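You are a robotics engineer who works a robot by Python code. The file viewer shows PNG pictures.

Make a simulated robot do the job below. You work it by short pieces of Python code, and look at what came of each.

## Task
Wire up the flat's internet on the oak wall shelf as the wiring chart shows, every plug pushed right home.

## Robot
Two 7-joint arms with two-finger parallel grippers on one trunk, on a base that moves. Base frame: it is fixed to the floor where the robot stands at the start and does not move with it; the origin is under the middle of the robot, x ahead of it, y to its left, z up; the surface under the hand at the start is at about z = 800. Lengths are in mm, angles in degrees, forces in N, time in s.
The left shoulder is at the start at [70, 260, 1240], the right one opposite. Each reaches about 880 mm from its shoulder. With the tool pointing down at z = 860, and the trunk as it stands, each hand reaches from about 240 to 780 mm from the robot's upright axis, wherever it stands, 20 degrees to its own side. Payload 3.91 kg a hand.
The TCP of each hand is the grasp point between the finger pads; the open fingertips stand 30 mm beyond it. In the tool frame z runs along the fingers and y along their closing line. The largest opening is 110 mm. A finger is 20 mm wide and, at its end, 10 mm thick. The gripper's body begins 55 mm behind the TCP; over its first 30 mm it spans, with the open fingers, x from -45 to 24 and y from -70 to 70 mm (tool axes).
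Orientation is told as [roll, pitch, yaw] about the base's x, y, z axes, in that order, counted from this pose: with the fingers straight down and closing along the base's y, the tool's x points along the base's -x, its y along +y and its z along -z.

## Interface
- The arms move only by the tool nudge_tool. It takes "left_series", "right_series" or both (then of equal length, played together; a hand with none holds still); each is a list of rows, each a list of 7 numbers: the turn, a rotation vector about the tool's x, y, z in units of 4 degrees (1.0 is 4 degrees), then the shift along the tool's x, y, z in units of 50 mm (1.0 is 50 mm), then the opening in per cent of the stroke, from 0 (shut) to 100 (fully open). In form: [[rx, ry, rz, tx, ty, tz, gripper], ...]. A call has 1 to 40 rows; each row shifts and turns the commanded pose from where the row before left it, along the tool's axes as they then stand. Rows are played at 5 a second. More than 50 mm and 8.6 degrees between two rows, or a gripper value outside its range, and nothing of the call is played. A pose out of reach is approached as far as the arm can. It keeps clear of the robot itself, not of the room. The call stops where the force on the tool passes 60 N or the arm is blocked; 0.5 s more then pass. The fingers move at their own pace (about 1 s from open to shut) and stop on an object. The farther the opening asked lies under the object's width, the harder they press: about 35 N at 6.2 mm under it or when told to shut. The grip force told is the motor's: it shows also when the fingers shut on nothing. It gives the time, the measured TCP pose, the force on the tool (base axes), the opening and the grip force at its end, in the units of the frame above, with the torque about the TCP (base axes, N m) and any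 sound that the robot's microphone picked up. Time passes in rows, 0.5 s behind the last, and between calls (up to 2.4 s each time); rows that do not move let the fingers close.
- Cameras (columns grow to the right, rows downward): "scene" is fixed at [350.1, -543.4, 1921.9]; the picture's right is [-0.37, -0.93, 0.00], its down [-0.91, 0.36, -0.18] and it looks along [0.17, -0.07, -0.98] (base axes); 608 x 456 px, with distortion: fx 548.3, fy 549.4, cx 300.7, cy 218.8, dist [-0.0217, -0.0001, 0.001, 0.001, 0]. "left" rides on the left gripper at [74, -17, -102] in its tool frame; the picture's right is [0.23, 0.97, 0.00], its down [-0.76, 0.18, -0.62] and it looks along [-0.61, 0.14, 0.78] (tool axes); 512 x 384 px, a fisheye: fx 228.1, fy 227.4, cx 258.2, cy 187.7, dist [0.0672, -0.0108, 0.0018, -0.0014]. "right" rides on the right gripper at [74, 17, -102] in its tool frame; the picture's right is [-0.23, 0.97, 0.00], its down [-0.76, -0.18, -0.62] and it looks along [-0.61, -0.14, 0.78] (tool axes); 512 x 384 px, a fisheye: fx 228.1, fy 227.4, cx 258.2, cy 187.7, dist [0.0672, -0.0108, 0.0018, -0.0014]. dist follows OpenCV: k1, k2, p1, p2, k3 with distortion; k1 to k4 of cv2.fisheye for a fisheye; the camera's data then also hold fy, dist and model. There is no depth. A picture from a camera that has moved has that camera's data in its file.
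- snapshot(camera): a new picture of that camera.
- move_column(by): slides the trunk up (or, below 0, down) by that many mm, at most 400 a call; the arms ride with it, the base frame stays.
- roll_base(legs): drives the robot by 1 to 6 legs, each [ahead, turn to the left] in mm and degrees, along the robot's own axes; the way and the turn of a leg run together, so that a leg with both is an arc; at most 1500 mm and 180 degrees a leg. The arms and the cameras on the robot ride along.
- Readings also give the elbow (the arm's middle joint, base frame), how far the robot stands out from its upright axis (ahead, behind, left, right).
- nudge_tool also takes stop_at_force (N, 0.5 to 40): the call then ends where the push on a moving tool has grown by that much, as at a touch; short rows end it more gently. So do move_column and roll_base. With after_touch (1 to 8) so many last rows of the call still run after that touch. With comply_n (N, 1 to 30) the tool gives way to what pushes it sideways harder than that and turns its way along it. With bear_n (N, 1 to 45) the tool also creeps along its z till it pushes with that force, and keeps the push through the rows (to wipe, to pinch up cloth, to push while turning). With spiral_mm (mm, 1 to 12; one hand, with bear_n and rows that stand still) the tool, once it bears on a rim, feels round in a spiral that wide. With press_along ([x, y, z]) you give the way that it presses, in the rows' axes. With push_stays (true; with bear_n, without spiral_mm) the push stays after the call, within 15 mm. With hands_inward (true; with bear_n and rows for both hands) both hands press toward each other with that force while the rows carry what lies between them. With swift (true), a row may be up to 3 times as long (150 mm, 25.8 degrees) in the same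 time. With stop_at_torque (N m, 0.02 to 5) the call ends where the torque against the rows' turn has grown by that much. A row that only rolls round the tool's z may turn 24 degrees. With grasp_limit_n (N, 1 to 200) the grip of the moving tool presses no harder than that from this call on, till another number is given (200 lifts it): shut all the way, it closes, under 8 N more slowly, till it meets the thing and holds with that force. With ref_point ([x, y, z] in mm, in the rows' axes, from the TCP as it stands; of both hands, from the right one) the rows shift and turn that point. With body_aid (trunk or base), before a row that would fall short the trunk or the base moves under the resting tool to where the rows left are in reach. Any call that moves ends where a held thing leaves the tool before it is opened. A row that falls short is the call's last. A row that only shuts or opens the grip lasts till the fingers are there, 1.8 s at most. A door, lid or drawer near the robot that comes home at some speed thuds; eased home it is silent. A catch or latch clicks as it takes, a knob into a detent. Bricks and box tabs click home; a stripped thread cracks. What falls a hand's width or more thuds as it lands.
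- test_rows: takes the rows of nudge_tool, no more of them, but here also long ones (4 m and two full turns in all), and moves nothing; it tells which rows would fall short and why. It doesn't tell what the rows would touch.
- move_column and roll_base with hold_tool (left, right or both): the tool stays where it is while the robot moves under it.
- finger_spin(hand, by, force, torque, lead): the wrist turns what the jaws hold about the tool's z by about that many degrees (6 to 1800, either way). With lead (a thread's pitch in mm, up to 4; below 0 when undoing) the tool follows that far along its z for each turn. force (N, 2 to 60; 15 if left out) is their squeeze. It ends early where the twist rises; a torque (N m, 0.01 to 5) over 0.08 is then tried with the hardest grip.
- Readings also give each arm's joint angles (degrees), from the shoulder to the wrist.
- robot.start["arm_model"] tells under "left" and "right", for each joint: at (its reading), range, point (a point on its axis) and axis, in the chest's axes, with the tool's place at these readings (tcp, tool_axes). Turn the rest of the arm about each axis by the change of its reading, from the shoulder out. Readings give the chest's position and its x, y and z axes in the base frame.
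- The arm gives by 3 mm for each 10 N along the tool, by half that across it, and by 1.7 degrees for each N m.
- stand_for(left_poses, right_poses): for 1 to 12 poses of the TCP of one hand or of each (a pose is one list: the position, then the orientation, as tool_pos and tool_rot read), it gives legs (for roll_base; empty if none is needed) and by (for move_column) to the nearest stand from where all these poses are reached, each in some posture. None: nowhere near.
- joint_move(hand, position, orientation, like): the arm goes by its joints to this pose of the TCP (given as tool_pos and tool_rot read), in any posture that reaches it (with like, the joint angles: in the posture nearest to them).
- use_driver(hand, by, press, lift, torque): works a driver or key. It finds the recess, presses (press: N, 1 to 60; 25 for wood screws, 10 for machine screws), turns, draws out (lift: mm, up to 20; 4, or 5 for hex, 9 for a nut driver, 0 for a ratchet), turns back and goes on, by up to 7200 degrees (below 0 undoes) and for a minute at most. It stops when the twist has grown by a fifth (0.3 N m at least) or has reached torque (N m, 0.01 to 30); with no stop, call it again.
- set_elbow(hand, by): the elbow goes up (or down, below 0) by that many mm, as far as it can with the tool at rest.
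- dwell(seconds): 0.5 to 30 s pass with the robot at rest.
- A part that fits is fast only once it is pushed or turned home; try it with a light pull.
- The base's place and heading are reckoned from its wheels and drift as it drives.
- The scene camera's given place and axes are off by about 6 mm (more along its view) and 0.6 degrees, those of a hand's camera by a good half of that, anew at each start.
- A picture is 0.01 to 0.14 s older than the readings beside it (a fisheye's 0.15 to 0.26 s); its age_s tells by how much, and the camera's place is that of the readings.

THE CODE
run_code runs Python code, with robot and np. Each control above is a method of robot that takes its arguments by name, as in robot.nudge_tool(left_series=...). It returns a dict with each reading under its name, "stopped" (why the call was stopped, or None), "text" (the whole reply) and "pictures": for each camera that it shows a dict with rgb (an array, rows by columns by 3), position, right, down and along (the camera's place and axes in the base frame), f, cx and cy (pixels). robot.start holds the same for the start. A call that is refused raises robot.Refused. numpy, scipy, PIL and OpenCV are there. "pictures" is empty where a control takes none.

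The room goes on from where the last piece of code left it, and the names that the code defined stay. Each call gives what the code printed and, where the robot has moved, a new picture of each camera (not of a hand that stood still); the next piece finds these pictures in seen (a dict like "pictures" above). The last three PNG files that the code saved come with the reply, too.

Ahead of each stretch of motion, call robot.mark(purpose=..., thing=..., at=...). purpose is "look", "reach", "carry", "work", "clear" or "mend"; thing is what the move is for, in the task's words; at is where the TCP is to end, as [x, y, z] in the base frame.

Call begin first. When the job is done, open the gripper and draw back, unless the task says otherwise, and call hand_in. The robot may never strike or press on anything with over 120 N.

Request:
begin()

```text
The code runs in /workdir/runs/start0.
time_s: 0.0
left_tool_pos: [456.1, -33.8, 1132.3]
left_tool_rot: [0.0, 0.0, 0.0]
left_wrist_force: [0.3, -0.1, 0.4]
left_ft_torque: [-0.02, 0.02, 0.01]
left_gripper_width: 110.0
left_gripper_force: 0.1
left_joint angles: [133.0, -7.2, -118.5, 97.4, -49.9, 38.1, -162.5]
left_elbow: [352.2, 184.4, 1479.2]
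right_tool_pos: [439.3, -456.5, 1187.0]
right_tool_rot: [0.0, -0.1, 0.0]
right_wrist_force: [0.0, -0.3, -0.4]
right_ft_torque: [0.0, 0.03, 0.0]
right_gripper_width: 110.2
right_gripper_force: 0.1
right_joint angles: [-20.8, 136.2, 21.2, 108.9, -67.0, 37.3, 134.1]
right_elbow: [197.7, -515.9, 1492.4]
trunk travel left (down, up): [-750.0, 190.0]
robot x, y, heading: [-1.4, -3.8, 0.1]
stands out: [507.0, 284.0, 323.0, 597.0]
chest position: [1.4, -0.1, 1240.6]
chest axes: [[1.0, 0.0, -0.0002], [0.0, 1.0, 0.0002], [0.0002, -0.0002, 1.0]]
at 0 s; pictures: scene, right, left
```

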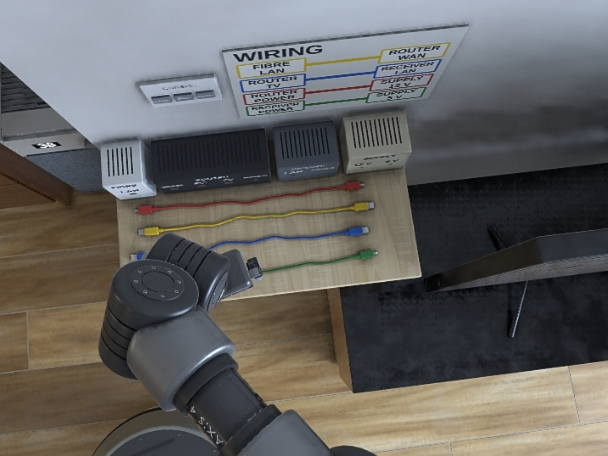

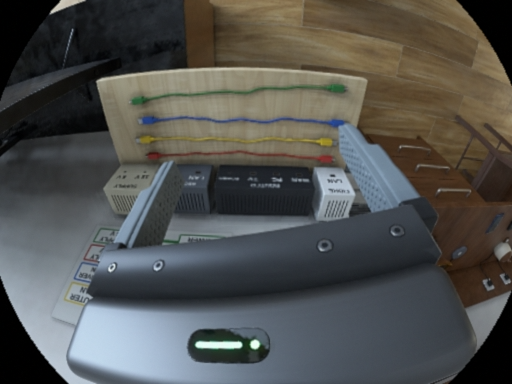

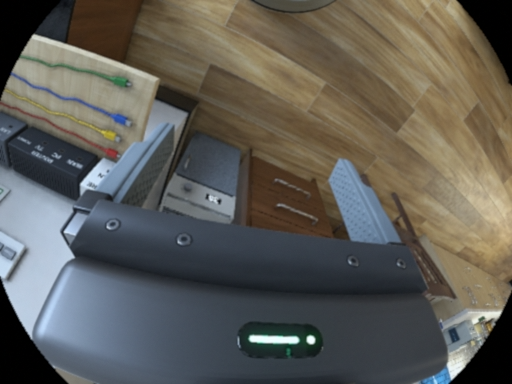

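```python
from PIL import Image
import cv2, os
st=robot.start
print(st.keys())
for k,v in st['pictures'].items():
    print(k,{a:(b if a!='rgb' else b.shape) for a,b in v.items()})
print(st['arm_model'])
def crop(p,x0,y0,x1,y1,s,name,rot=0):
    im=Image.fromarray(p['rgb'][y0:y1,x0:x1]).resize((int((x1-x0)*s),int((y1-y0)*s)),Image.BICUBIC)
    if rot: im=im.rotate(rot,expand=True)
    im.save(name)
P=st['pictures']
crop(P['scene'],200,10,480,130,4.5,'a.png')
crop(P['scene'],90,100,430,310,4,'b.png')
crop(P['right'],90,60,380,230,4.5,'c.png',180)
```

```text
dict_keys(['stopped', 'text', 'time_s', 'left_tool_pos', 'left_tool_rot', 'left_wrist_force', 'left_ft_torque', 'left_gripper_width', 'left_gripper_force', 'left_joint angles', 'left_elbow', 'right_tool_pos', 'right_tool_rot', 'right_wrist_force', 'right_ft_torque', 'right_gripper_width', 'right_gripper_force', 'right_joint angles', 'right_elbow', 'trunk travel left (down, up)', 'robot x, y, heading', 'stands out', 'chest position', 'chest axes', 'pictures', 'arm_model'])
scene {'position': array([ 350.1, -543.4, 1921.9]), 'right': array([-0.3706, -0.9288,  0.    ]), 'down': array([-0.9128,  0.3642, -0.1848]), 'along': array([ 0.1716, -0.0685, -0.9828]), 'f': 548.3, 'cx': 300.7, 'cy': 218.8, 'fy': 549.4, 'dist': array([-0.0217, -0.0001,  0.001 ,  0.001 ,  0.    ]), 'model': 'radial', 'age_s': 0.057, 'rgb': (456, 608, 3)}
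right {'position': array([ 364.8, -439.8, 1288.9]), 'right': array([0.2268, 0.9739, 0.0018]), 'down': array([ 0.7618, -0.1786,  0.6228]), 'along': array([ 0.6068, -0.1399, -0.7825]), 'f': 228.1, 'cx': 258.2, 'cy': 187.7, 'fy': 227.4, 'dist': array([ 0.0672, -0.0108,  0.0018, -0.0014]), 'model': 'fisheye', 'age_s': 0.211, 'rgb': (384, 512, 3)}
left {'position': array([ 383. ,  -50. , 1235.4]), 'right': array([-2.270e-01,  9.739e-01,  1.000e-04]), 'down': array([0.7624, 0.1776, 0.6223]), 'along': array([ 0.606 ,  0.1414, -0.7827]), 'f': 228.1, 'cx': 258.2, 'cy': 187.7, 'fy': 227.4, 'dist': array([ 0.0672, -0.0108,  0.0018, -0.0014]), 'model': 'fisheye', 'age_s': 0.196, 'rgb': (384, 512, 3)}
{'left': {'at': [132.99, -7.19, -118.51, 97.37, -49.88, 38.08, -162.54], 'range': [[-66.0, 170.0], [-23.0, 147.0], [-147.0, 147.0], [2.0, 144.0], [-84.0, 84.0], [-115.0, 115.0], [-172.0, 172.0]], 'point': [[69.8, 188.1, 0.0], [69.8, 260.4, 0.0], [152.2, 246.2, 76.8], [352.0, 186.1, 242.9], [410.1, -18.2, 144.3], [455.7, -32.5, 83.3], [455.7, -32.5, 28.3]], 'axis': [[0.0, -1.0, 0.0002], [-0.682, 0.0002, 0.7314], [-0.7256, 0.125, -0.6766], [0.6429, 0.4734, -0.6021], [-0.7511, 0.2358, -0.6166], [0.2996, 0.9541, -0.0001], [0.0003, 0.0, 1.0]], 'slides': [False, False, False, False, False, False, False], 'tcp': [455.6, -32.5, -106.7], 'tool_axes': [[-1.0, -0.0004, 0.0003], [-0.0004, 1.0, 0.0], [-0.0003, 0.0, -1.0]]}, 'right': {'at': [-20.84, 136.18, 21.19, 108.87, -66.98, 37.33, 134.15], 'range': [[-66.0, 170.0], [-23.0, 147.0], [-147.0, 147.0], [2.0, 144.0], [-84.0, 84.0], [-115.0, 115.0], [-172.0, 172.0]], 'point': [[69.8, -187.5, 0.1], [69.8, -259.9, 0.1], [98.9, -338.5, 76.7], [196.7, -513.7, 252.3], [405.5, -422.2, 199.1], [438.2, -455.9, 137.5], [438.3, -455.9, 82.5]], 'axis': [[0.0, -1.0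, 0.0002], [-0.9347, 0.0001, 0.3555], [0.2565, -0.6923, 0.6745], [-0.1083, 0.6729, 0.7318], [0.5534, -0.5707, 0.6067], [0.7177, 0.6963, 0.0003], [0.0004, 0.0, -1.0]], 'slides': [False, False, False, False, False, False, False], 'tcp': [438.3, -455.9, -52.5], 'tool_axes': [[-1.0, 0.0002, -0.0004], [0.0002, 1.0, 0.0], [0.0004, 0.0, -1.0]]}}
at 0 s; pictures: a.png, b.png, c.png
```

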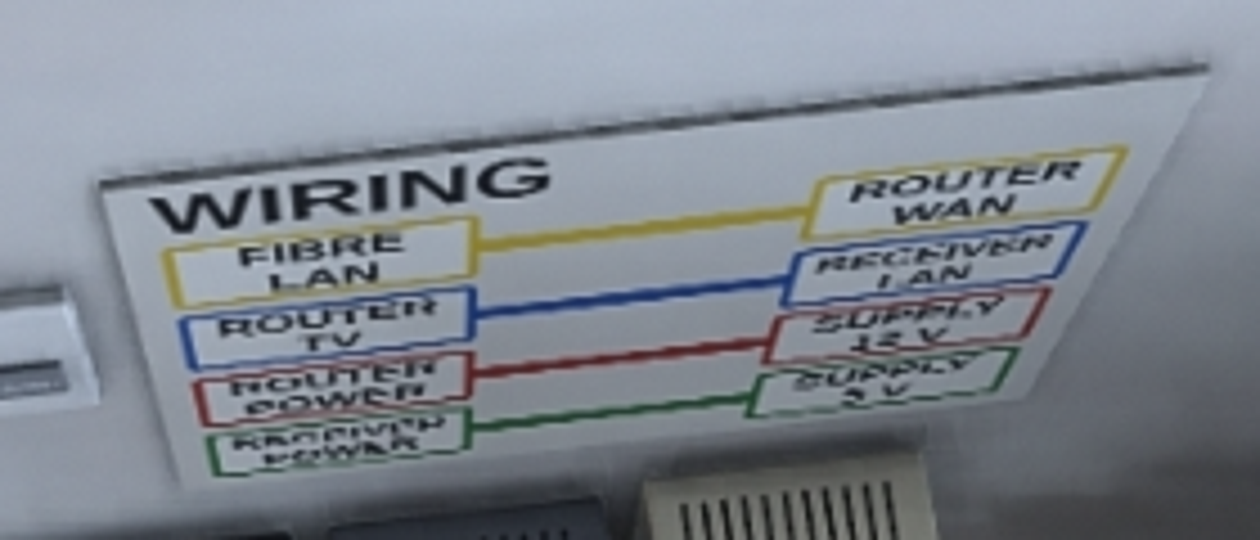

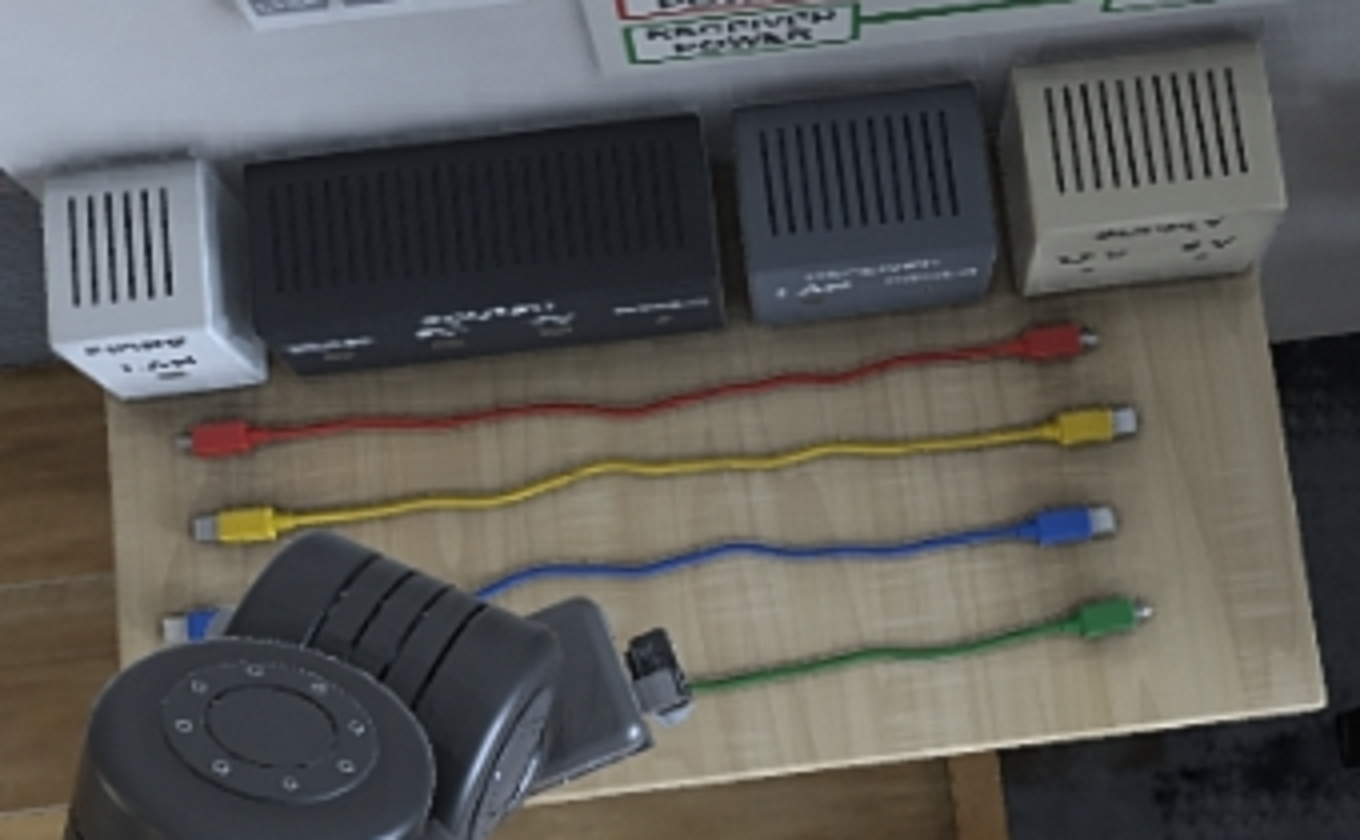

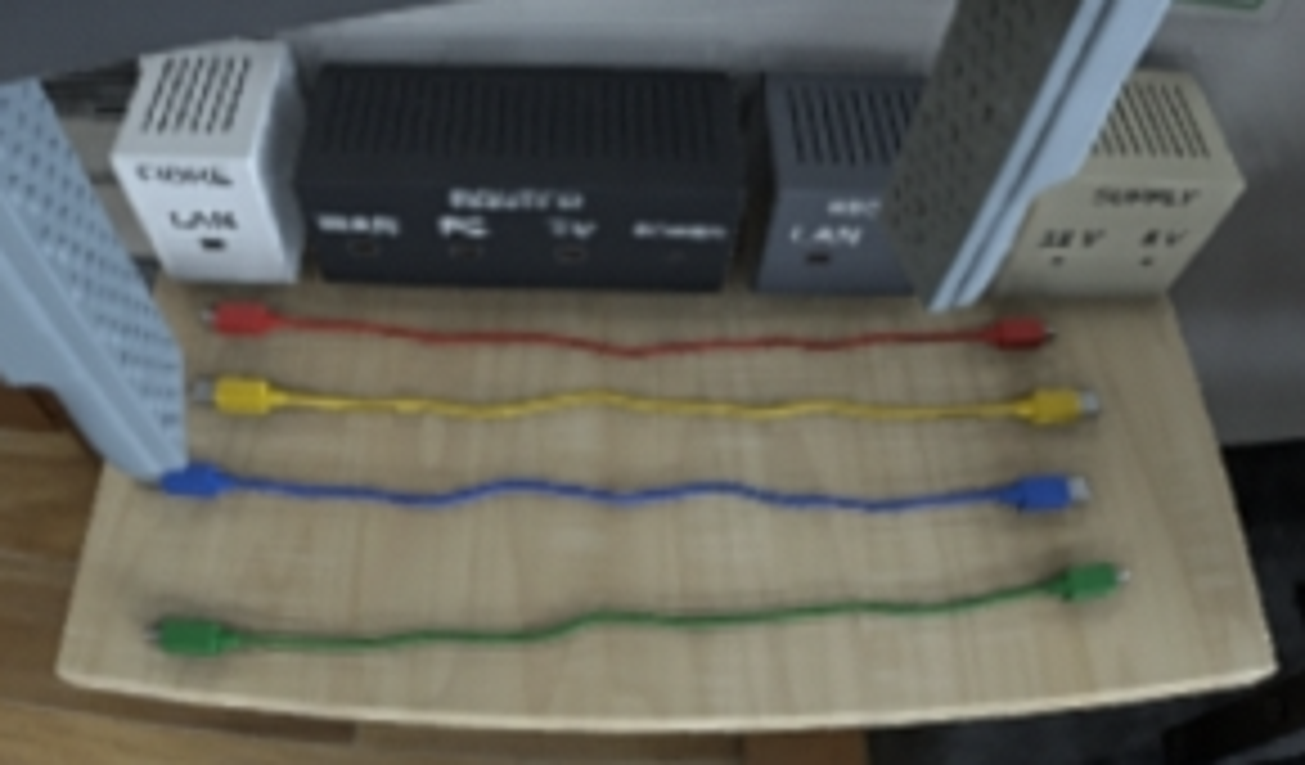

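```python
from scipy.spatial.transform import Rotation as Rot
from scipy.optimize import least_squares
def Kof(p): return np.array([[p['f'],0,p['cx']],[0,p['fy'],p['cy']],[0,0,1.]])
def Rof(p): return np.array([p['right'],p['down'],p['along']]).T
def ray(p,u,v):
    pt=np.array([[[u,v]]],float)
    if p['model']=='fisheye':
        x=(u-p['cx'])/p['f']; y=(v-p['cy'])/p['fy']; td=np.hypot(x,y); k=p['dist']; t=td
        for _ in range(30):
            f=t*(1+k[0]*t**2+k[1]*t**4+k[2]*t**6+k[3]*t**8)-td
            t-=f/(1+3*k[0]*t**2+5*k[1]*t**4+7*k[2]*t**6+9*k[3]*t**8)
        d=np.array([np.sin(t)*x/max(td,1e-9),np.sin(t)*y/max(td,1e-9),np.cos(t)])
    else:
        n=cv2.undistortPoints(pt,Kof(p),np.array(p['dist']))[0,0]; d=np.array([n[0],n[1],1.])
    d=Rof(p)@d
    return d/np.linalg.norm(d)
def proj(p,X):
    X=np.atleast_2d(np.array(X,float)); c=(X-p['position'])@Rof(p)
    if p['model']=='fisheye':
        r=np.hypot(c[:,0],c[:,1]); t=np.arctan2(r,c[:,2]); k=p['dist']
        td=t*(1+k[0]*t**2+k[1]*t**4+k[2]*t**6+k[3]*t**8); r=np.maximum(r,1e-9)
        return np.c_[p['cx']+p['f']*td*c[:,0]/r,p['cy']+p['fy']*td*c[:,1]/r]
    x=c[:,0]/c[:,2]; y=c[:,1]/c[:,2]; r2=x*x+y*y; k=p['dist']
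    s=1+k[0]*r2+k[1]*r2**2+k[4]*r2**3
    xd=x*s+2*k[2]*x*y+k[3]*(r2+2*x*x); yd=y*s+k[2]*(r2+2*y*y)+2*k[3]*x*y
    return np.c_[p['cx']+p['f']*xd,p['cy']+p['fy']*yd]
def tri(obs):
    A=np.zeros((3,3)); b=np.zeros(3)
    for p,u,v in obs:
        d=ray(p,u,v); M=np.eye(3)-np.outer(d,d); A+=M; b+=M@p['position']
    X=np.linalg.solve(A,b)
    return X,[np.round(proj(p,X)[0]-[u,v],1) for p,u,v in obs]
def onz(p,u,v,z):
    d=ray(p,u,v); return p['position']+d*(z-p['position'][2])/d[2]
def blobs(p,col,er=2):
    im=p['rgb'].astype(float); r,g,b=im[...,0],im[...,1],im[...,2]
    m={'r':(r>1.7*g)&(r>1.7*b)&(r>70),'y':(r>1.9*b)&(g>1.7*b)&(g>0.75*r)&(r>90),'b':(b>1.6*r)&(b>1.25*g)&(b>70),'g':(g>1.3*r)&(g>1.2*b)&(g>50)}[col]
    return m
for cam in ['scene','right','left']:
    for col in 'rybg':
        m=blobs(P[cam],col).astype(np.uint8)
        m=cv2.morphologyEx(m,cv2.MORPH_OPEN,np.ones((5,5) if cam!='x' else (3,3),np.uint8))
        n,l,s,c=cv2.connectedComponentsWithStats(m)
        print(cam,col,[(np.round(c[i],1).tolist(),int(s[i,4])) for i in range(1,n) if s[i,4]<400])
crop(P['left'],0,20,200,220,6,'a.png')
crop(P['right'],90,60,380,230,4.5,'c.png')
```

```text
scene r [([351.7, 185.4], 98), ([145.4, 209.1], 122)]
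scene y [([360.0, 206.3], 93), ([151.9, 231.0], 121)]
scene b [([354.9, 230.9], 119)]
scene g [([365.3, 254.0], 111)]
right r [([153.5, 156.0], 40), ([325.5, 158.5], 70)]
right y [([145.6, 139.0], 67), ([323.9, 141.4], 113)]
right b [([148.3, 120.0], 81), ([336.4, 122.8], 78)]
right g [([336.4, 87.7], 101), ([138.0, 100.0], 72)]
left r [([110.7, 152.3], 67)]
left y [([108.7, 134.3], 71)]
left b [([119.1, 118.4], 103), ([442.6, 376.8], 173), ([427.3, 380.8], 66)]
left g [([119.1, 81.0], 116), ([302.5, 339.5], 72), ([288.0, 351.0], 35)]
at 0 s; pictures: a.png, c.png
```

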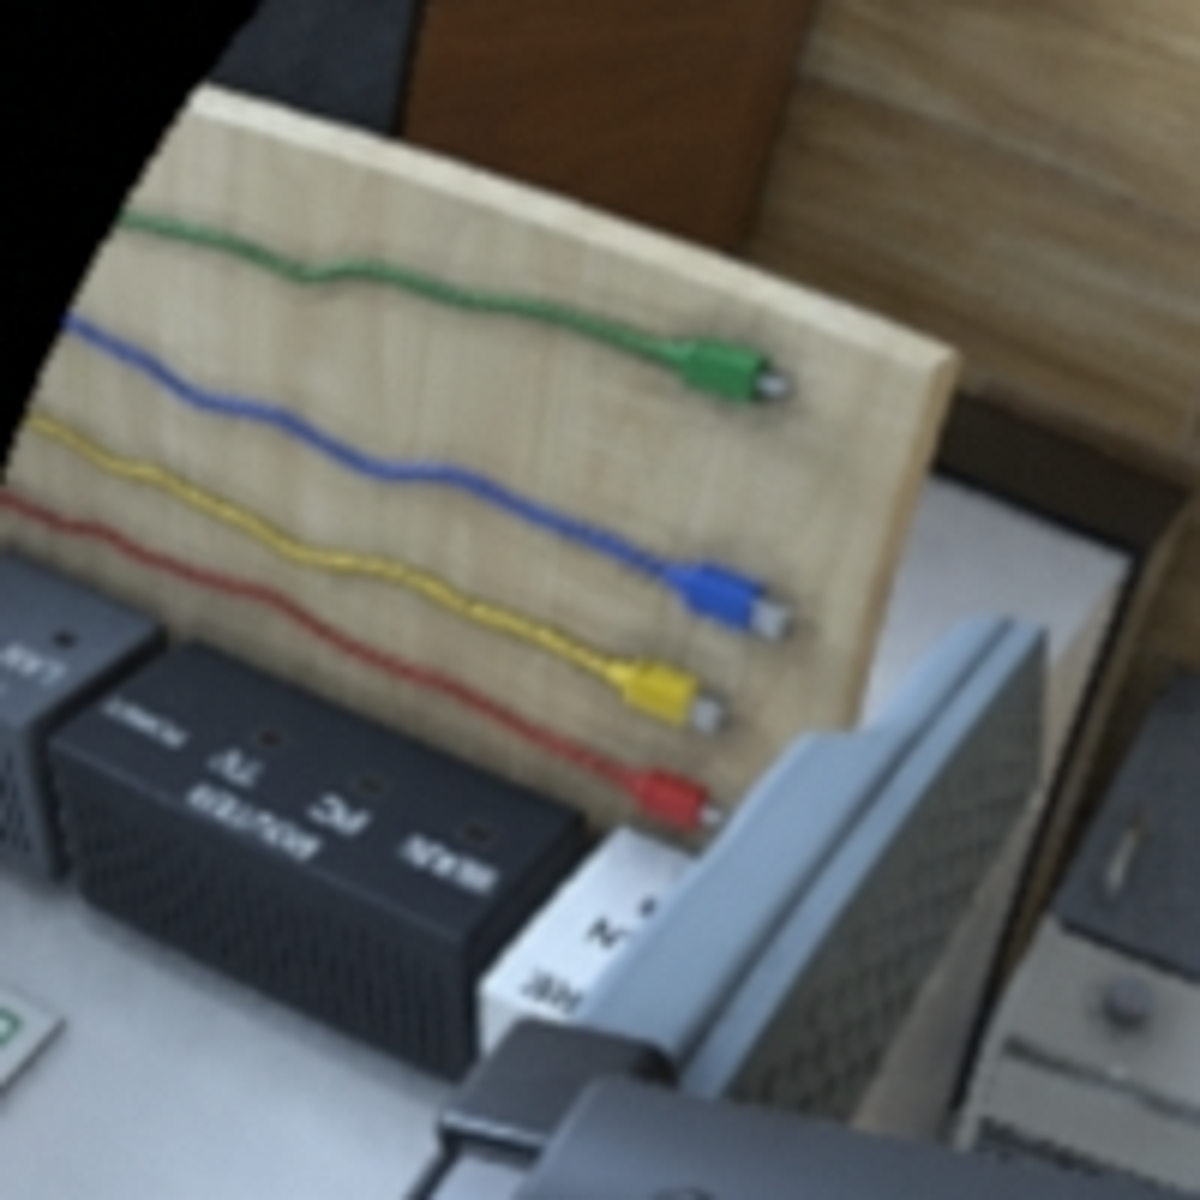

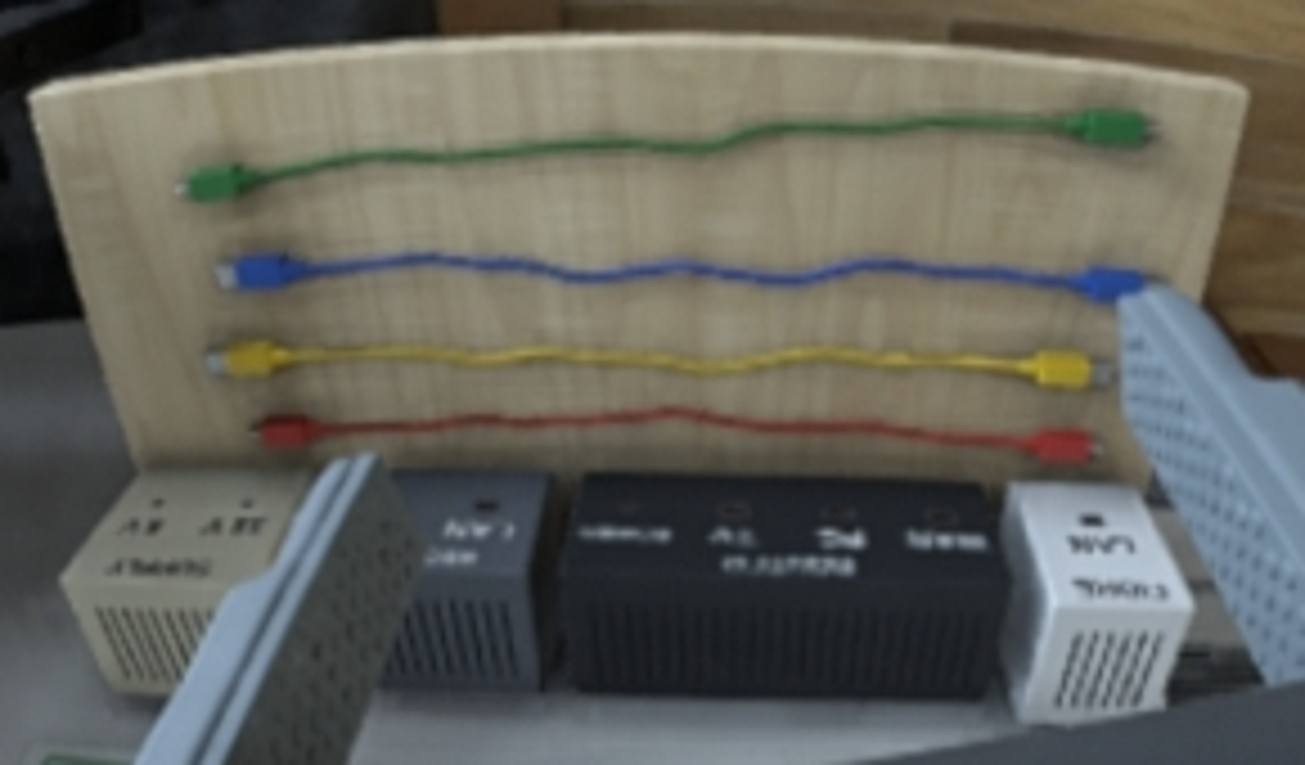

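```python
np.set_printoptions(precision=1,suppress=True,linewidth=160)
S,R_,L_=P['scene'],P['right'],P['left']
def cs(x,y): return (90+(x+.5)/4-.5,100+(y+.5)/4-.5)
def cr(x,y): return (90+(x+.5)/4.5-.5,60+(y+.5)/4.5-.5)
def cl(x,y): return ((x+.5)/6-.5,20+(y+.5)/6-.5)
pts={
'redL':[(S,*cs(221,438)),(R_,*cr(1064,446)),(L_,*cl(672,800))],
'yelL':[(S,*cs(246,525)),(R_,*cr(1063,370)),(L_,*cl(660,692))],
'bluL':[(R_,*cr(1115,285)),(L_,*cl(722,598))],
'grnL':[(R_,*cr(1116,128)),(L_,*cl(725,371))],
'redR':[(S,*cs(1054,342)),(R_,*cr(285,432))],
'yelR':[(S,*cs(1085,425)),(R_,*cr(250,359))],
'bluR':[(S,*cs(1063,524)),(R_,*cr(260,272))],
'grnR':[(S,*cs(1107,617)),(R_,*cr(213,183))],
'shelf_FR':[(S,*cs(1325,706)),(R_,*cr(32,97))],
'shelf_FL':[(R_,*cr(1246,92)),(L_,*cl(945,362))],
'fibre':[(S,*cs(172,375)),(R_,*cr(1093,520)),(L_,*cl(652,905))],
'wan':[(S,*cs(338,356)),(R_,*cr(941,518)),(L_,*cl(476,833))],
'pc':[(S,*cs(447,343)),(R_,*cr(838,514)),(L_,*cl(370,785))],
'tv':[(S,*cs(555,331)),(R_,*cr(734,511)),(L_,*cl(270,737))],
'rpow':[(S,*cs(664,320)),(R_,*cr(628,509))],
'rlan':[(S,*cs(818,301)),(R_,*cr(487,505)),(L_,*cl(65,638))],
'12v':[(S,*cs(1088,270)),(R_,*cr(247,503))],
'5v':[(S,*cs(1202,257)),(R_,*cr(157,502))],
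'sup_top_fr':[(S,*cs(1284,208)),(R_,*cr(61,580))],
'fib_top_fl':[(S,*cs(50,343)),(R_,*cr(1193,607))],
'fib_top_fr':[(S,*cs(207,325)),(R_,*cr(1046,600)),(L_,*cl(480,985))],
'rout_top_fl':[(S,*cs(252,321)),(R_,*cr(1008,578)),(L_,*cl(465,945))],
}
W={}
for k,o in pts.items():
    X,e=tri(o); W[k]=X; print(k,X,e)
```

```text
redL [ 683.  -334.   814.1] [array([ 2.2, -1.4]), array([2.3, 0. ]), array([-0.1, -0.8])]
yelL [ 634.6 -331.8  815.2] [array([ 2.4, -1.4]), array([ 2.4, -0. ]), array([-0.1, -0.7])]
bluL [ 595.6 -304.8  807.8] [array([0.2, 0.8]), array([ 0.1, -0.9])]
grnL [ 512.  -299.   808.4] [array([0.1, 0.5]), array([ 0.1, -0.6])]
redR [ 563.  -745.   836.1] [array([0.7, 0.7]), array([0.6, 0.6])]
yelR [ 517.2 -742.4  837.5] [array([0.7, 0.7]), array([0.6, 0.6])]
bluR [ 474.2 -711.7  841.6] [array([0.6, 0.8]), array([0.5, 0.7])]
grnR [ 423.9 -713.   844.6] [array([0.3, 0.4]), array([0.2, 0.4])]
shelf_FR [ 346.5 -798.7  829.6] [array([-0.3, -0.8]), array([-0.3, -0.7])]
shelf_FL [ 506.1 -225.1  793.1] [array([-0. ,  0.1]), array([ 0. , -0.1])]
fibre [ 711.2 -328.2  848. ] [array([ 2.6, -0.8]), array([2.1, 0. ]), array([ 0.1, -0.1])]
wan [ 690.5 -409.3  848.5] [array([ 2.3, -1.4]), array([ 2.6, -0.2]), array([-0.4, -0.6])]
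pc [ 676.5 -462.4  848. ] [array([ 2.2, -1.3]), array([ 2.6, -0.1]), array([-0.5, -0.8])]
tv [ 661.5 -515.   848.8] [array([ 2.1, -1.1]), array([ 2.6, -0.2]), array([-0.6, -0.6])]
rpow [ 638.3 -566.3  866.3] [array([2. , 0.7]), array([1.7, 0.8])]
rlan [ 627.3 -642.4  848.6] [array([ 1.3, -1. ]), array([ 2.1, -0.1]), array([-0.8, -0.8])]
12v [ 585.2 -770.2  863.5] [array([0.9, 0.8]), array([0.7, 0.6])]
5v [ 570.6 -825.9  862.7] [array([0.7, 0.8]), array([0.6, 0.6])]
sup_top_fr [ 565.3 -853.4  929.1] [array([0.4, 0.4]), array([0.3, 0.3])]
fib_top_fl [ 728.  -291.5  910.3] [array([ 2.5, -1.3]), array([ 2.2, -0.5])]
fib_top_fr [ 706.7 -366.3  912.4] [array([ 3.6, -1.2]), array([3.4, 0.6]), array([ 0. , -0.9])]
rout_top_fl [ 704.7 -383.3  895.6] [array([ 3.4, -0.2]), array([2.8, 1.3]), array([ 0.4, -0.9])]
at 0 s; pictures: none, as the robot has not moved
```

```python
def gridcrop(p,x0,y0,x1,y1,s,name,step=10,gain=1.0,marks=None,gamma=1.0):
    from PIL import ImageDraw
    a=np.clip(255*((p['rgb'][y0:y1,x0:x1].astype(float)*gain/255)**gamma),0,255).astype(np.uint8)
    im=Image.fromarray(a).resize((int((x1-x0)*s),int((y1-y0)*s)),Image.BICUBIC); d=ImageDraw.Draw(im)
    for x in range((x0//step+1)*step,x1,step):
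        X=(x-x0+.5)*s; d.line([X,0,X,8],fill=(255,255,0)); d.text((X+2,8),str(x),fill=(255,255,0))
    for y in range((y0//step+1)*step,y1,step):
        Y=(y-y0+.5)*s; d.line([0,Y,8,Y],fill=(255,255,0)); d.text((10,Y-5),str(y),fill=(255,255,0))
    if marks is not None:
        for m in marks:
            X=(m[0]-x0+.5)*s-.5; Y=(m[1]-y0+.5)*s-.5; d.ellipse([X-2,Y-2,X+2,Y+2],fill=(255,0,255))
    im.save(name)
gridcrop(R_,0,0,512,384,2.6,'a.png',20,gamma=0.75)
gridcrop(L_,0,0,512,384,2.6,'b.png',20,gamma=0.75)
gridcrop(S,0,0,608,456,2.3,'c.png',20,gamma=0.7)
```

```text
at 0 s; pictures: a.png, b.png, c.png
```

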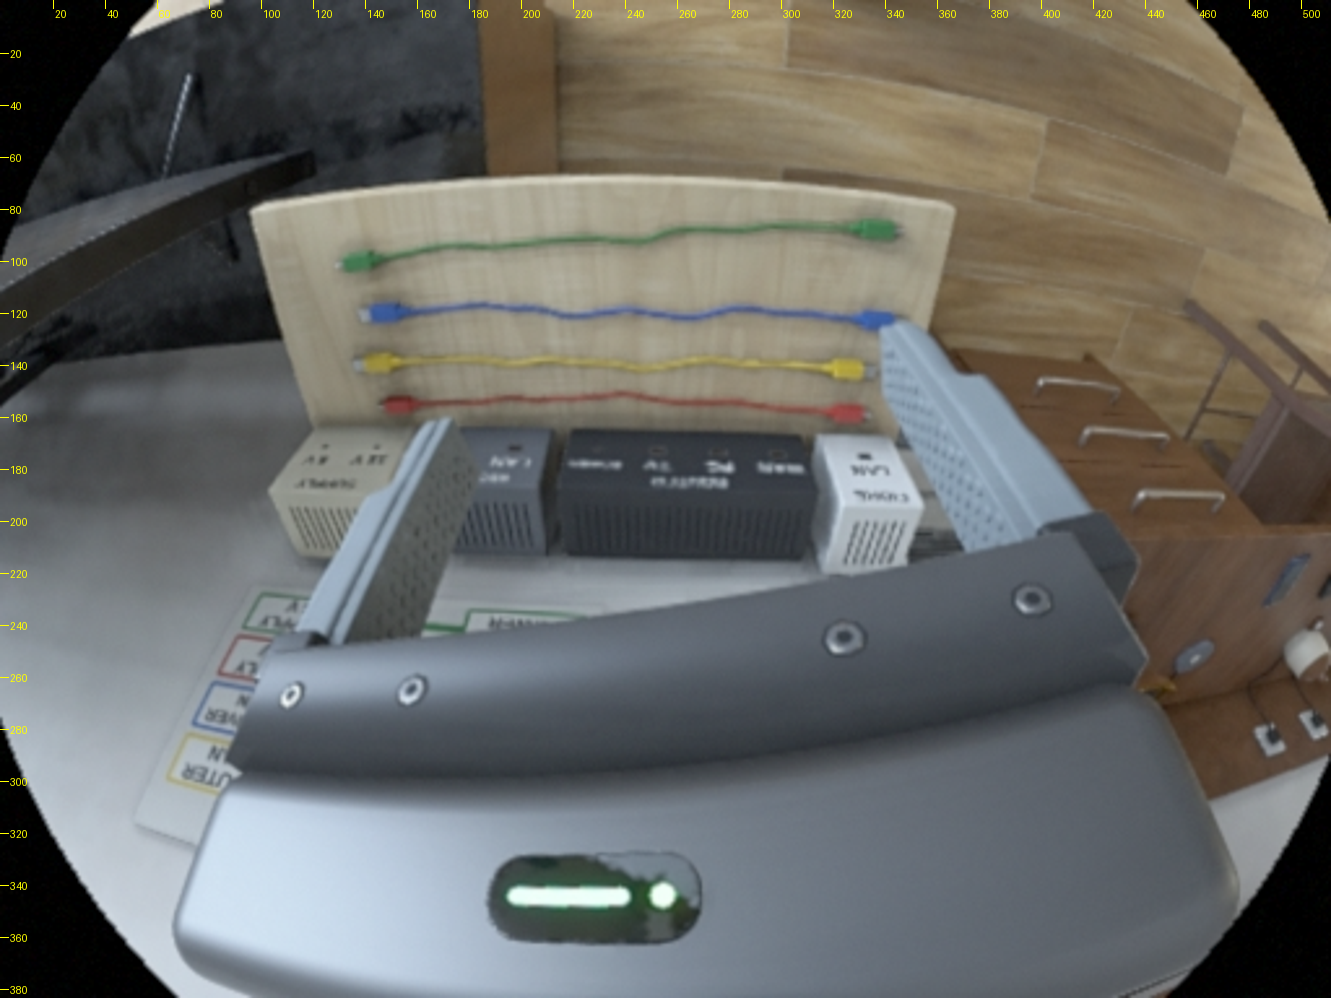

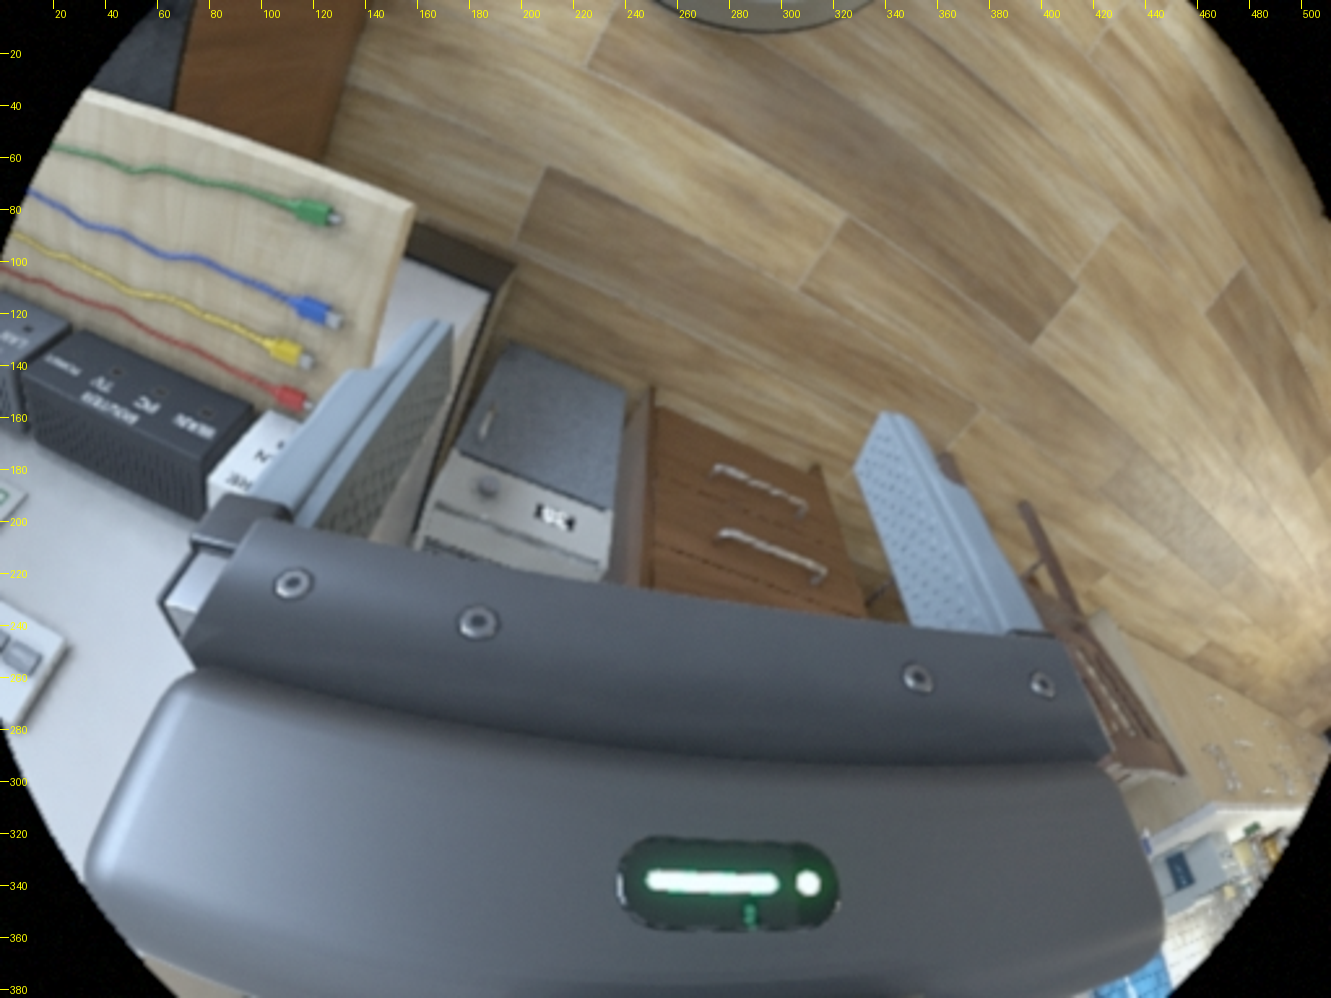

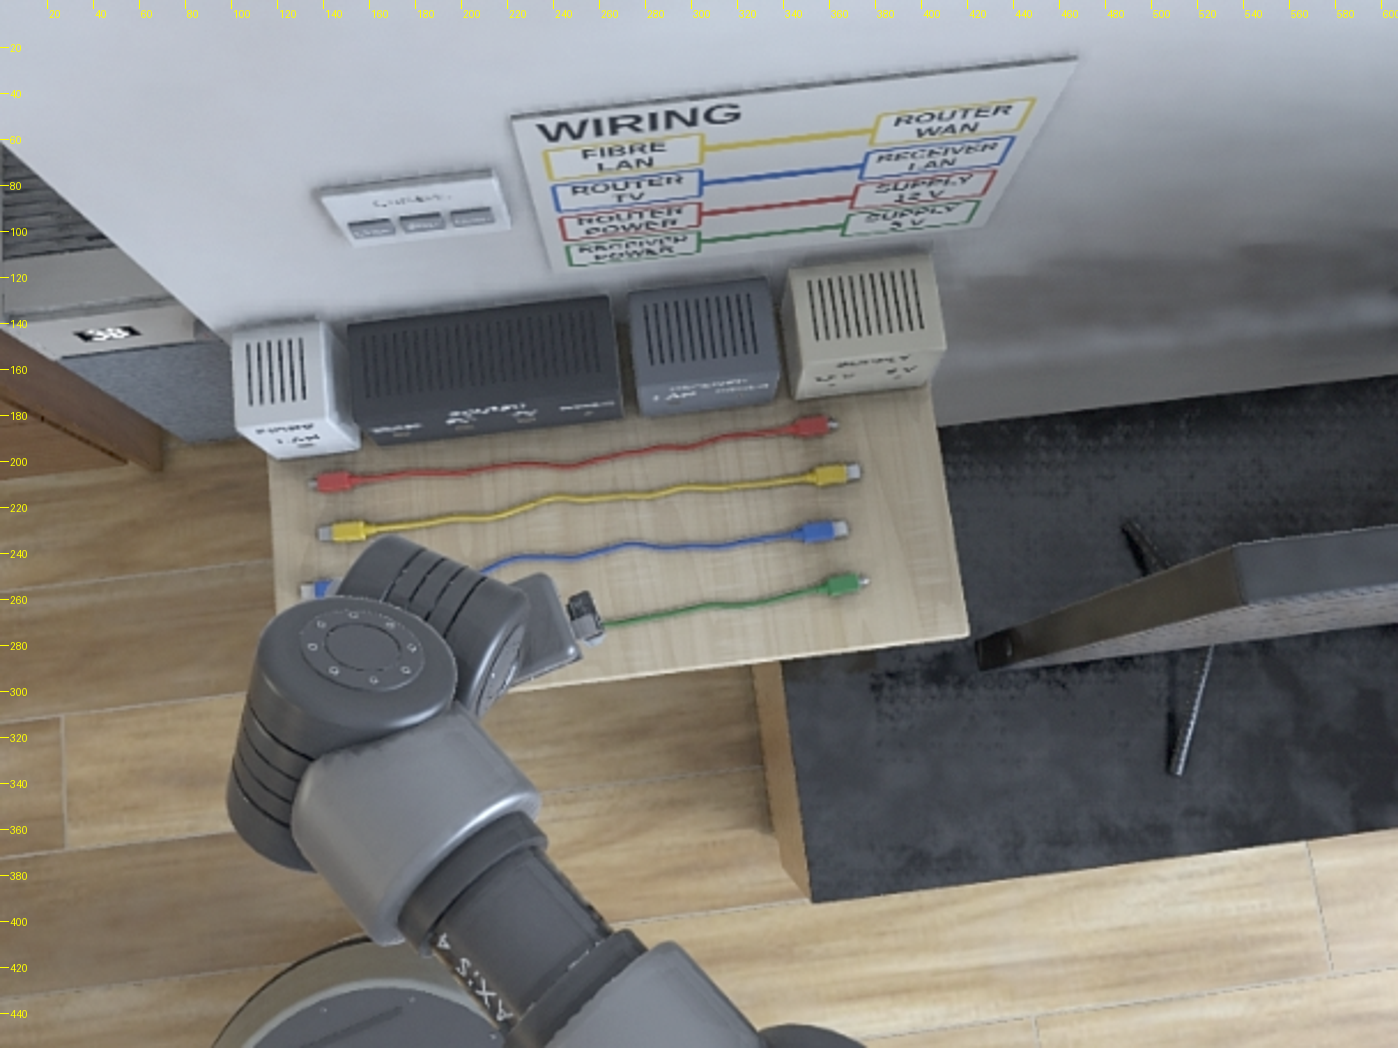

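```python
R0=np.diag([-1.,1,-1])
def Rtool(rpy): return Rot.from_euler('xyz',rpy,degrees=True).as_matrix()@R0
def rpy_of(R): return Rot.from_matrix(R@R0).as_euler('xyz',degrees=True)
def toolcam(p,pos,rpy):
    R=Rtool(rpy); q=dict(p); q['position']=R.T@(p['position']-np.array(pos))
    for k in('right','down','along'): q[k]=R.T@p[k]
    return q
TR=toolcam(R_,st['right_tool_pos'],st['right_tool_rot']); TL=toolcam(L_,st['left_tool_pos'],st['left_tool_rot'])
print(TR['position'],TL['position'])
g=lambda x,y:((x+.5)/2.6-.5,(y+.5)/2.6-.5)
for n,a,b in [('scr1',(291,695),(293,583)),('scr2',(412,690),(478,622)),('scr3',(844,638),(918,678)),('scr4',(1033,599),(1042,684)),
  ('rail-y',(268,652),(258,520)),('rail+y',(1072,533),(1057,635)),('railtop-y',(243,771),(199,668)),('railtop+y',(1130,684),(1105,763)),
  ('tip-y in',(448,420),(452,324)),('tip+y in',(882,328),(880,413)),('led',(663,895),(807,883)),('step-y',(366,497),(345,371)),('step+y',(984,376),(962,484))]:
    print(n,*tri([(TR,*g(*a)),(TL,*g(*b))]))
# bundle adjustment
def adj(p,e):
    q=dict(p); Rr=Rot.from_rotvec(np.radians(e[:3])).as_matrix(); q['position']=p['position']+e[3:6]
    for k in('right','down','along'): q[k]=Rr@p[k]
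    return q
names=list(pts); idx={id(S):0,id(R_):1,id(L_):2}
def res(x):
    cams=[adj(S,x[0:6]),adj(R_,x[6:12]),adj(L_,x[12:18])]; X=dict(zip(names,x[18:].reshape(-1,3))); r=[]
    for k in names:
        for p,u,v in pts[k]: r+=list((proj(cams[idx[id(p)]],X[k])[0]-[u,v])/0.4)
    r+=list(x[0:3]/0.4)+list(x[3:6]/5)+list(x[6:9]/.3)+list(x[9:12]/2.5)+list(x[12:15]/.3)+list(x[15:18]/2.5)
    zs=np.array([X[k][2] for k in names[:8]]); r+=list((zs-zs.mean())/1)
    zp=np.array([X[k][2] for k in names[10:18]]); r+=list((zp-zp.mean())/1)
    r+=[(X['shelf_FL'][2]-X['shelf_FR'][2])/1,(X['shelf_FL'][2]-800)/5]
    return np.array(r)
x0=np.r_[np.zeros(18),np.concatenate([W[k] for k in names])]
sol=least_squares(res,x0); x=sol.x; print(sol.cost,np.round(x[:18],2).tolist())
W=dict(zip(names,x[18:].reshape(-1,3)))
a=W['5v']-W['fibre']; PSI=np.degrees(np.arctan2(a[0],-a[1])); print(PSI)
def ud(X): 
    c,s=np.cos(np.radians(PSI)),np.sin(np.radians(PSI)); return np.array([c*X[0]+s*X[1],-s*X[0]+c*X[1],X[2]])
for k in names: print(k,W[k],ud(W[k]))
Sa,Ra,La=adj(S,x[0:6]),adj(R_,x[6:12]),adj(L_,x[12:18]); eS=x[:6].copy()
h=lambda x,y:((x+.5)/2.3-.5,(y+.5)/2.3-.5)
X,e=tri([(Sa,*h(980,670)),(Ra,*g(310,150))]); print('tv bottom',ud(X),e)
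for z in (1000,1100,1150,1200,1250,1300): print('tvtop',z,ud(onz(Sa,*h(1245,637),z)),ud(onz(Sa,*h(1238,545),z)))
for z in (400,450,500,550): print('board',z,ud(onz(Sa,*h(812,902),z)),ud(onz(Ra,*g(481,10),z)),ud(onz(Sa,*h(940,428),z)))
print('floor corner',ud(onz(Sa,*h(772,832),0)))
```

```text
[  74.3   16.7 -102. ] [  73.1  -16.2 -103.1]
scr1 [ 26.7 -43.6 -68.5] [array([0.1, 0.8]), array([ 0.2, -1. ])]
scr2 [ 26.6 -24.3 -68.5] [array([0.1, 0.9]), array([ 0.1, -1. ])]
scr3 [ 26.7  22.5 -68.5] [array([0.2, 0.8]), array([ 0.1, -0.7])]
scr4 [ 26.3  42.2 -68.2] [array([0.1, 0.5]), array([ 0. , -0.4])]
rail-y [ 27.6 -50.9 -62. ] [array([0.2, 1.1]), array([ 0.3, -1.4])]
rail+y [ 24.5  52.  -58.6] [array([-0.4, -1.2]), array([0., 1.])]
railtop-y [ 23.9 -49.9 -78.6] [array([-0. ,  1.6]), array([ 0.5, -2.1])]
railtop+y [ 26.5  47.1 -80. ] [array([0.1, 0.3]), array([-0. , -0.2])]
tip-y in [ 15.5 -52.6  16.4] [array([0.2, 0.6]), array([ 0.1, -0.7])]
tip+y in [12.1 52.8 23.7] [array([0.2, 1. ]), array([ 0.2, -0.9])]
led [ 27.8   5.2 -90.9] [array([0.1, 0.8]), array([-0. , -0.7])]
step-y [ 13.8 -67.   -7.5] [array([0.2, 0.9]), array([ 0.2, -1.1])]
step+y [11.9 66.3 -3. ] [array([-0.1, -0.3]), array([-0. ,  0.2])]
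29.760558293830897 [-0.22, -0.1, 0.24, -0.67, -5.31, 0.41, 0.21, -0.14, 0.06, -0.51, 1.72, 0.91, -0.17, 0.15, -0.13, 0.67, -0.39, -1.33]
-14.722075568697644
redL [ 682.9 -336.2  814.2] [ 746.  -151.6  814.2]
yelL [ 634.9 -334.1  814.5] [ 698.9 -161.8  814.5]
bluL [ 592.4 -302.6  814.5] [ 649.8 -142.1  814.5]
grnL [ 510.1 -296.9  814.6] [ 568.8 -157.5  814.6]
redR [ 571.6 -757.1  814.5] [ 745.2 -587.   814.5]
yelR [ 524.6 -755.2  814.4] [ 699.3 -597.1  814.4]
bluR [ 480.7 -724.9  814.5] [ 649.1 -578.9  814.5]
grnR [ 428.4 -727.5  814.7] [ 599.2 -594.7  814.7]
shelf_FR [ 347.6 -815.8  801.7] [ 543.5 -700.6  801.7]
shelf_FL [ 503.7 -223.8  801.3] [544.1 -88.4 801.3]
fibre [ 711.9 -330.2  846.8] [ 772.5 -138.5  846.8]
wan [ 691.6 -411.7  846.7] [ 773.6 -222.4  846.7]
pc [ 677.7 -465.1  846.2] [ 773.7 -277.6  846.2]
tv [ 663.2 -518.2  846.3] [ 773.1 -332.6  846.3]
rpow [ 648.5 -571.8  846.6] [ 772.5 -388.3  846.6]
rlan [ 629.3 -647.   845.6] [ 773.1 -465.8  845.6]
12v [ 593.5 -781.7  846.1] [ 772.7 -605.2  846.1]
5v [ 578.4 -838.5  846.1] [ 772.5 -664.   846.1]
sup_top_fr [ 572.3 -866.1  915.5] [ 773.6 -692.2  915.5]
fib_top_fl [ 725.  -295.2  916.4] [ 776.2 -101.2  916.4]
fib_top_fr [ 707.2 -368.1  911.8] [ 777.6 -176.3  911.8]
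rout_top_fl [ 705.8 -385.3  894.6] [ 780.5 -193.3  894.6]
tv bottom [ 515.9 -754.2  595.1] [array([0.2, 0.9]), array([0.2, 0.6])]
tvtop 1000 [ 506.1 -856.1 1000. ] [ 573.7 -864.5 1000. ]
tvtop 1100 [ 503.  -811.2 1100. ] [ 563.3 -818.7 1100. ]
tvtop 1150 [ 501.5 -788.7 1150. ] [ 558.1 -795.8 1150. ]
tvtop 1200 [ 499.9 -766.3 1200. ] [ 552.8 -772.9 1200. ]
tvtop 1250 [ 498.4 -743.8 1250. ] [ 547.6 -750.  1250. ]
tvtop 1300 [ 496.8 -721.4 1300. ] [ 542.4 -727.1 1300. ]
board 400 [ 283.1 -563.3  400. ] [ 358.5 -584.6  400. ] [ 824.8 -798.4  400. ]
board 450 [ 289.5 -559.3  450. ] [ 364.4 -570.4  450. ] [ 813.4 -786.7  450. ]
board 500 [ 295.9 -555.3  500. ] [ 370.3 -556.1  500. ] [ 802. -775.  500.]
board 550 [ 302.3 -551.3  550. ] [ 376.2 -541.9  550. ] [ 790.6 -763.3  550. ]
floor corner [ 337.8 -549.9    0. ]
at 0 s; pictures: none, as the robot has not moved
```

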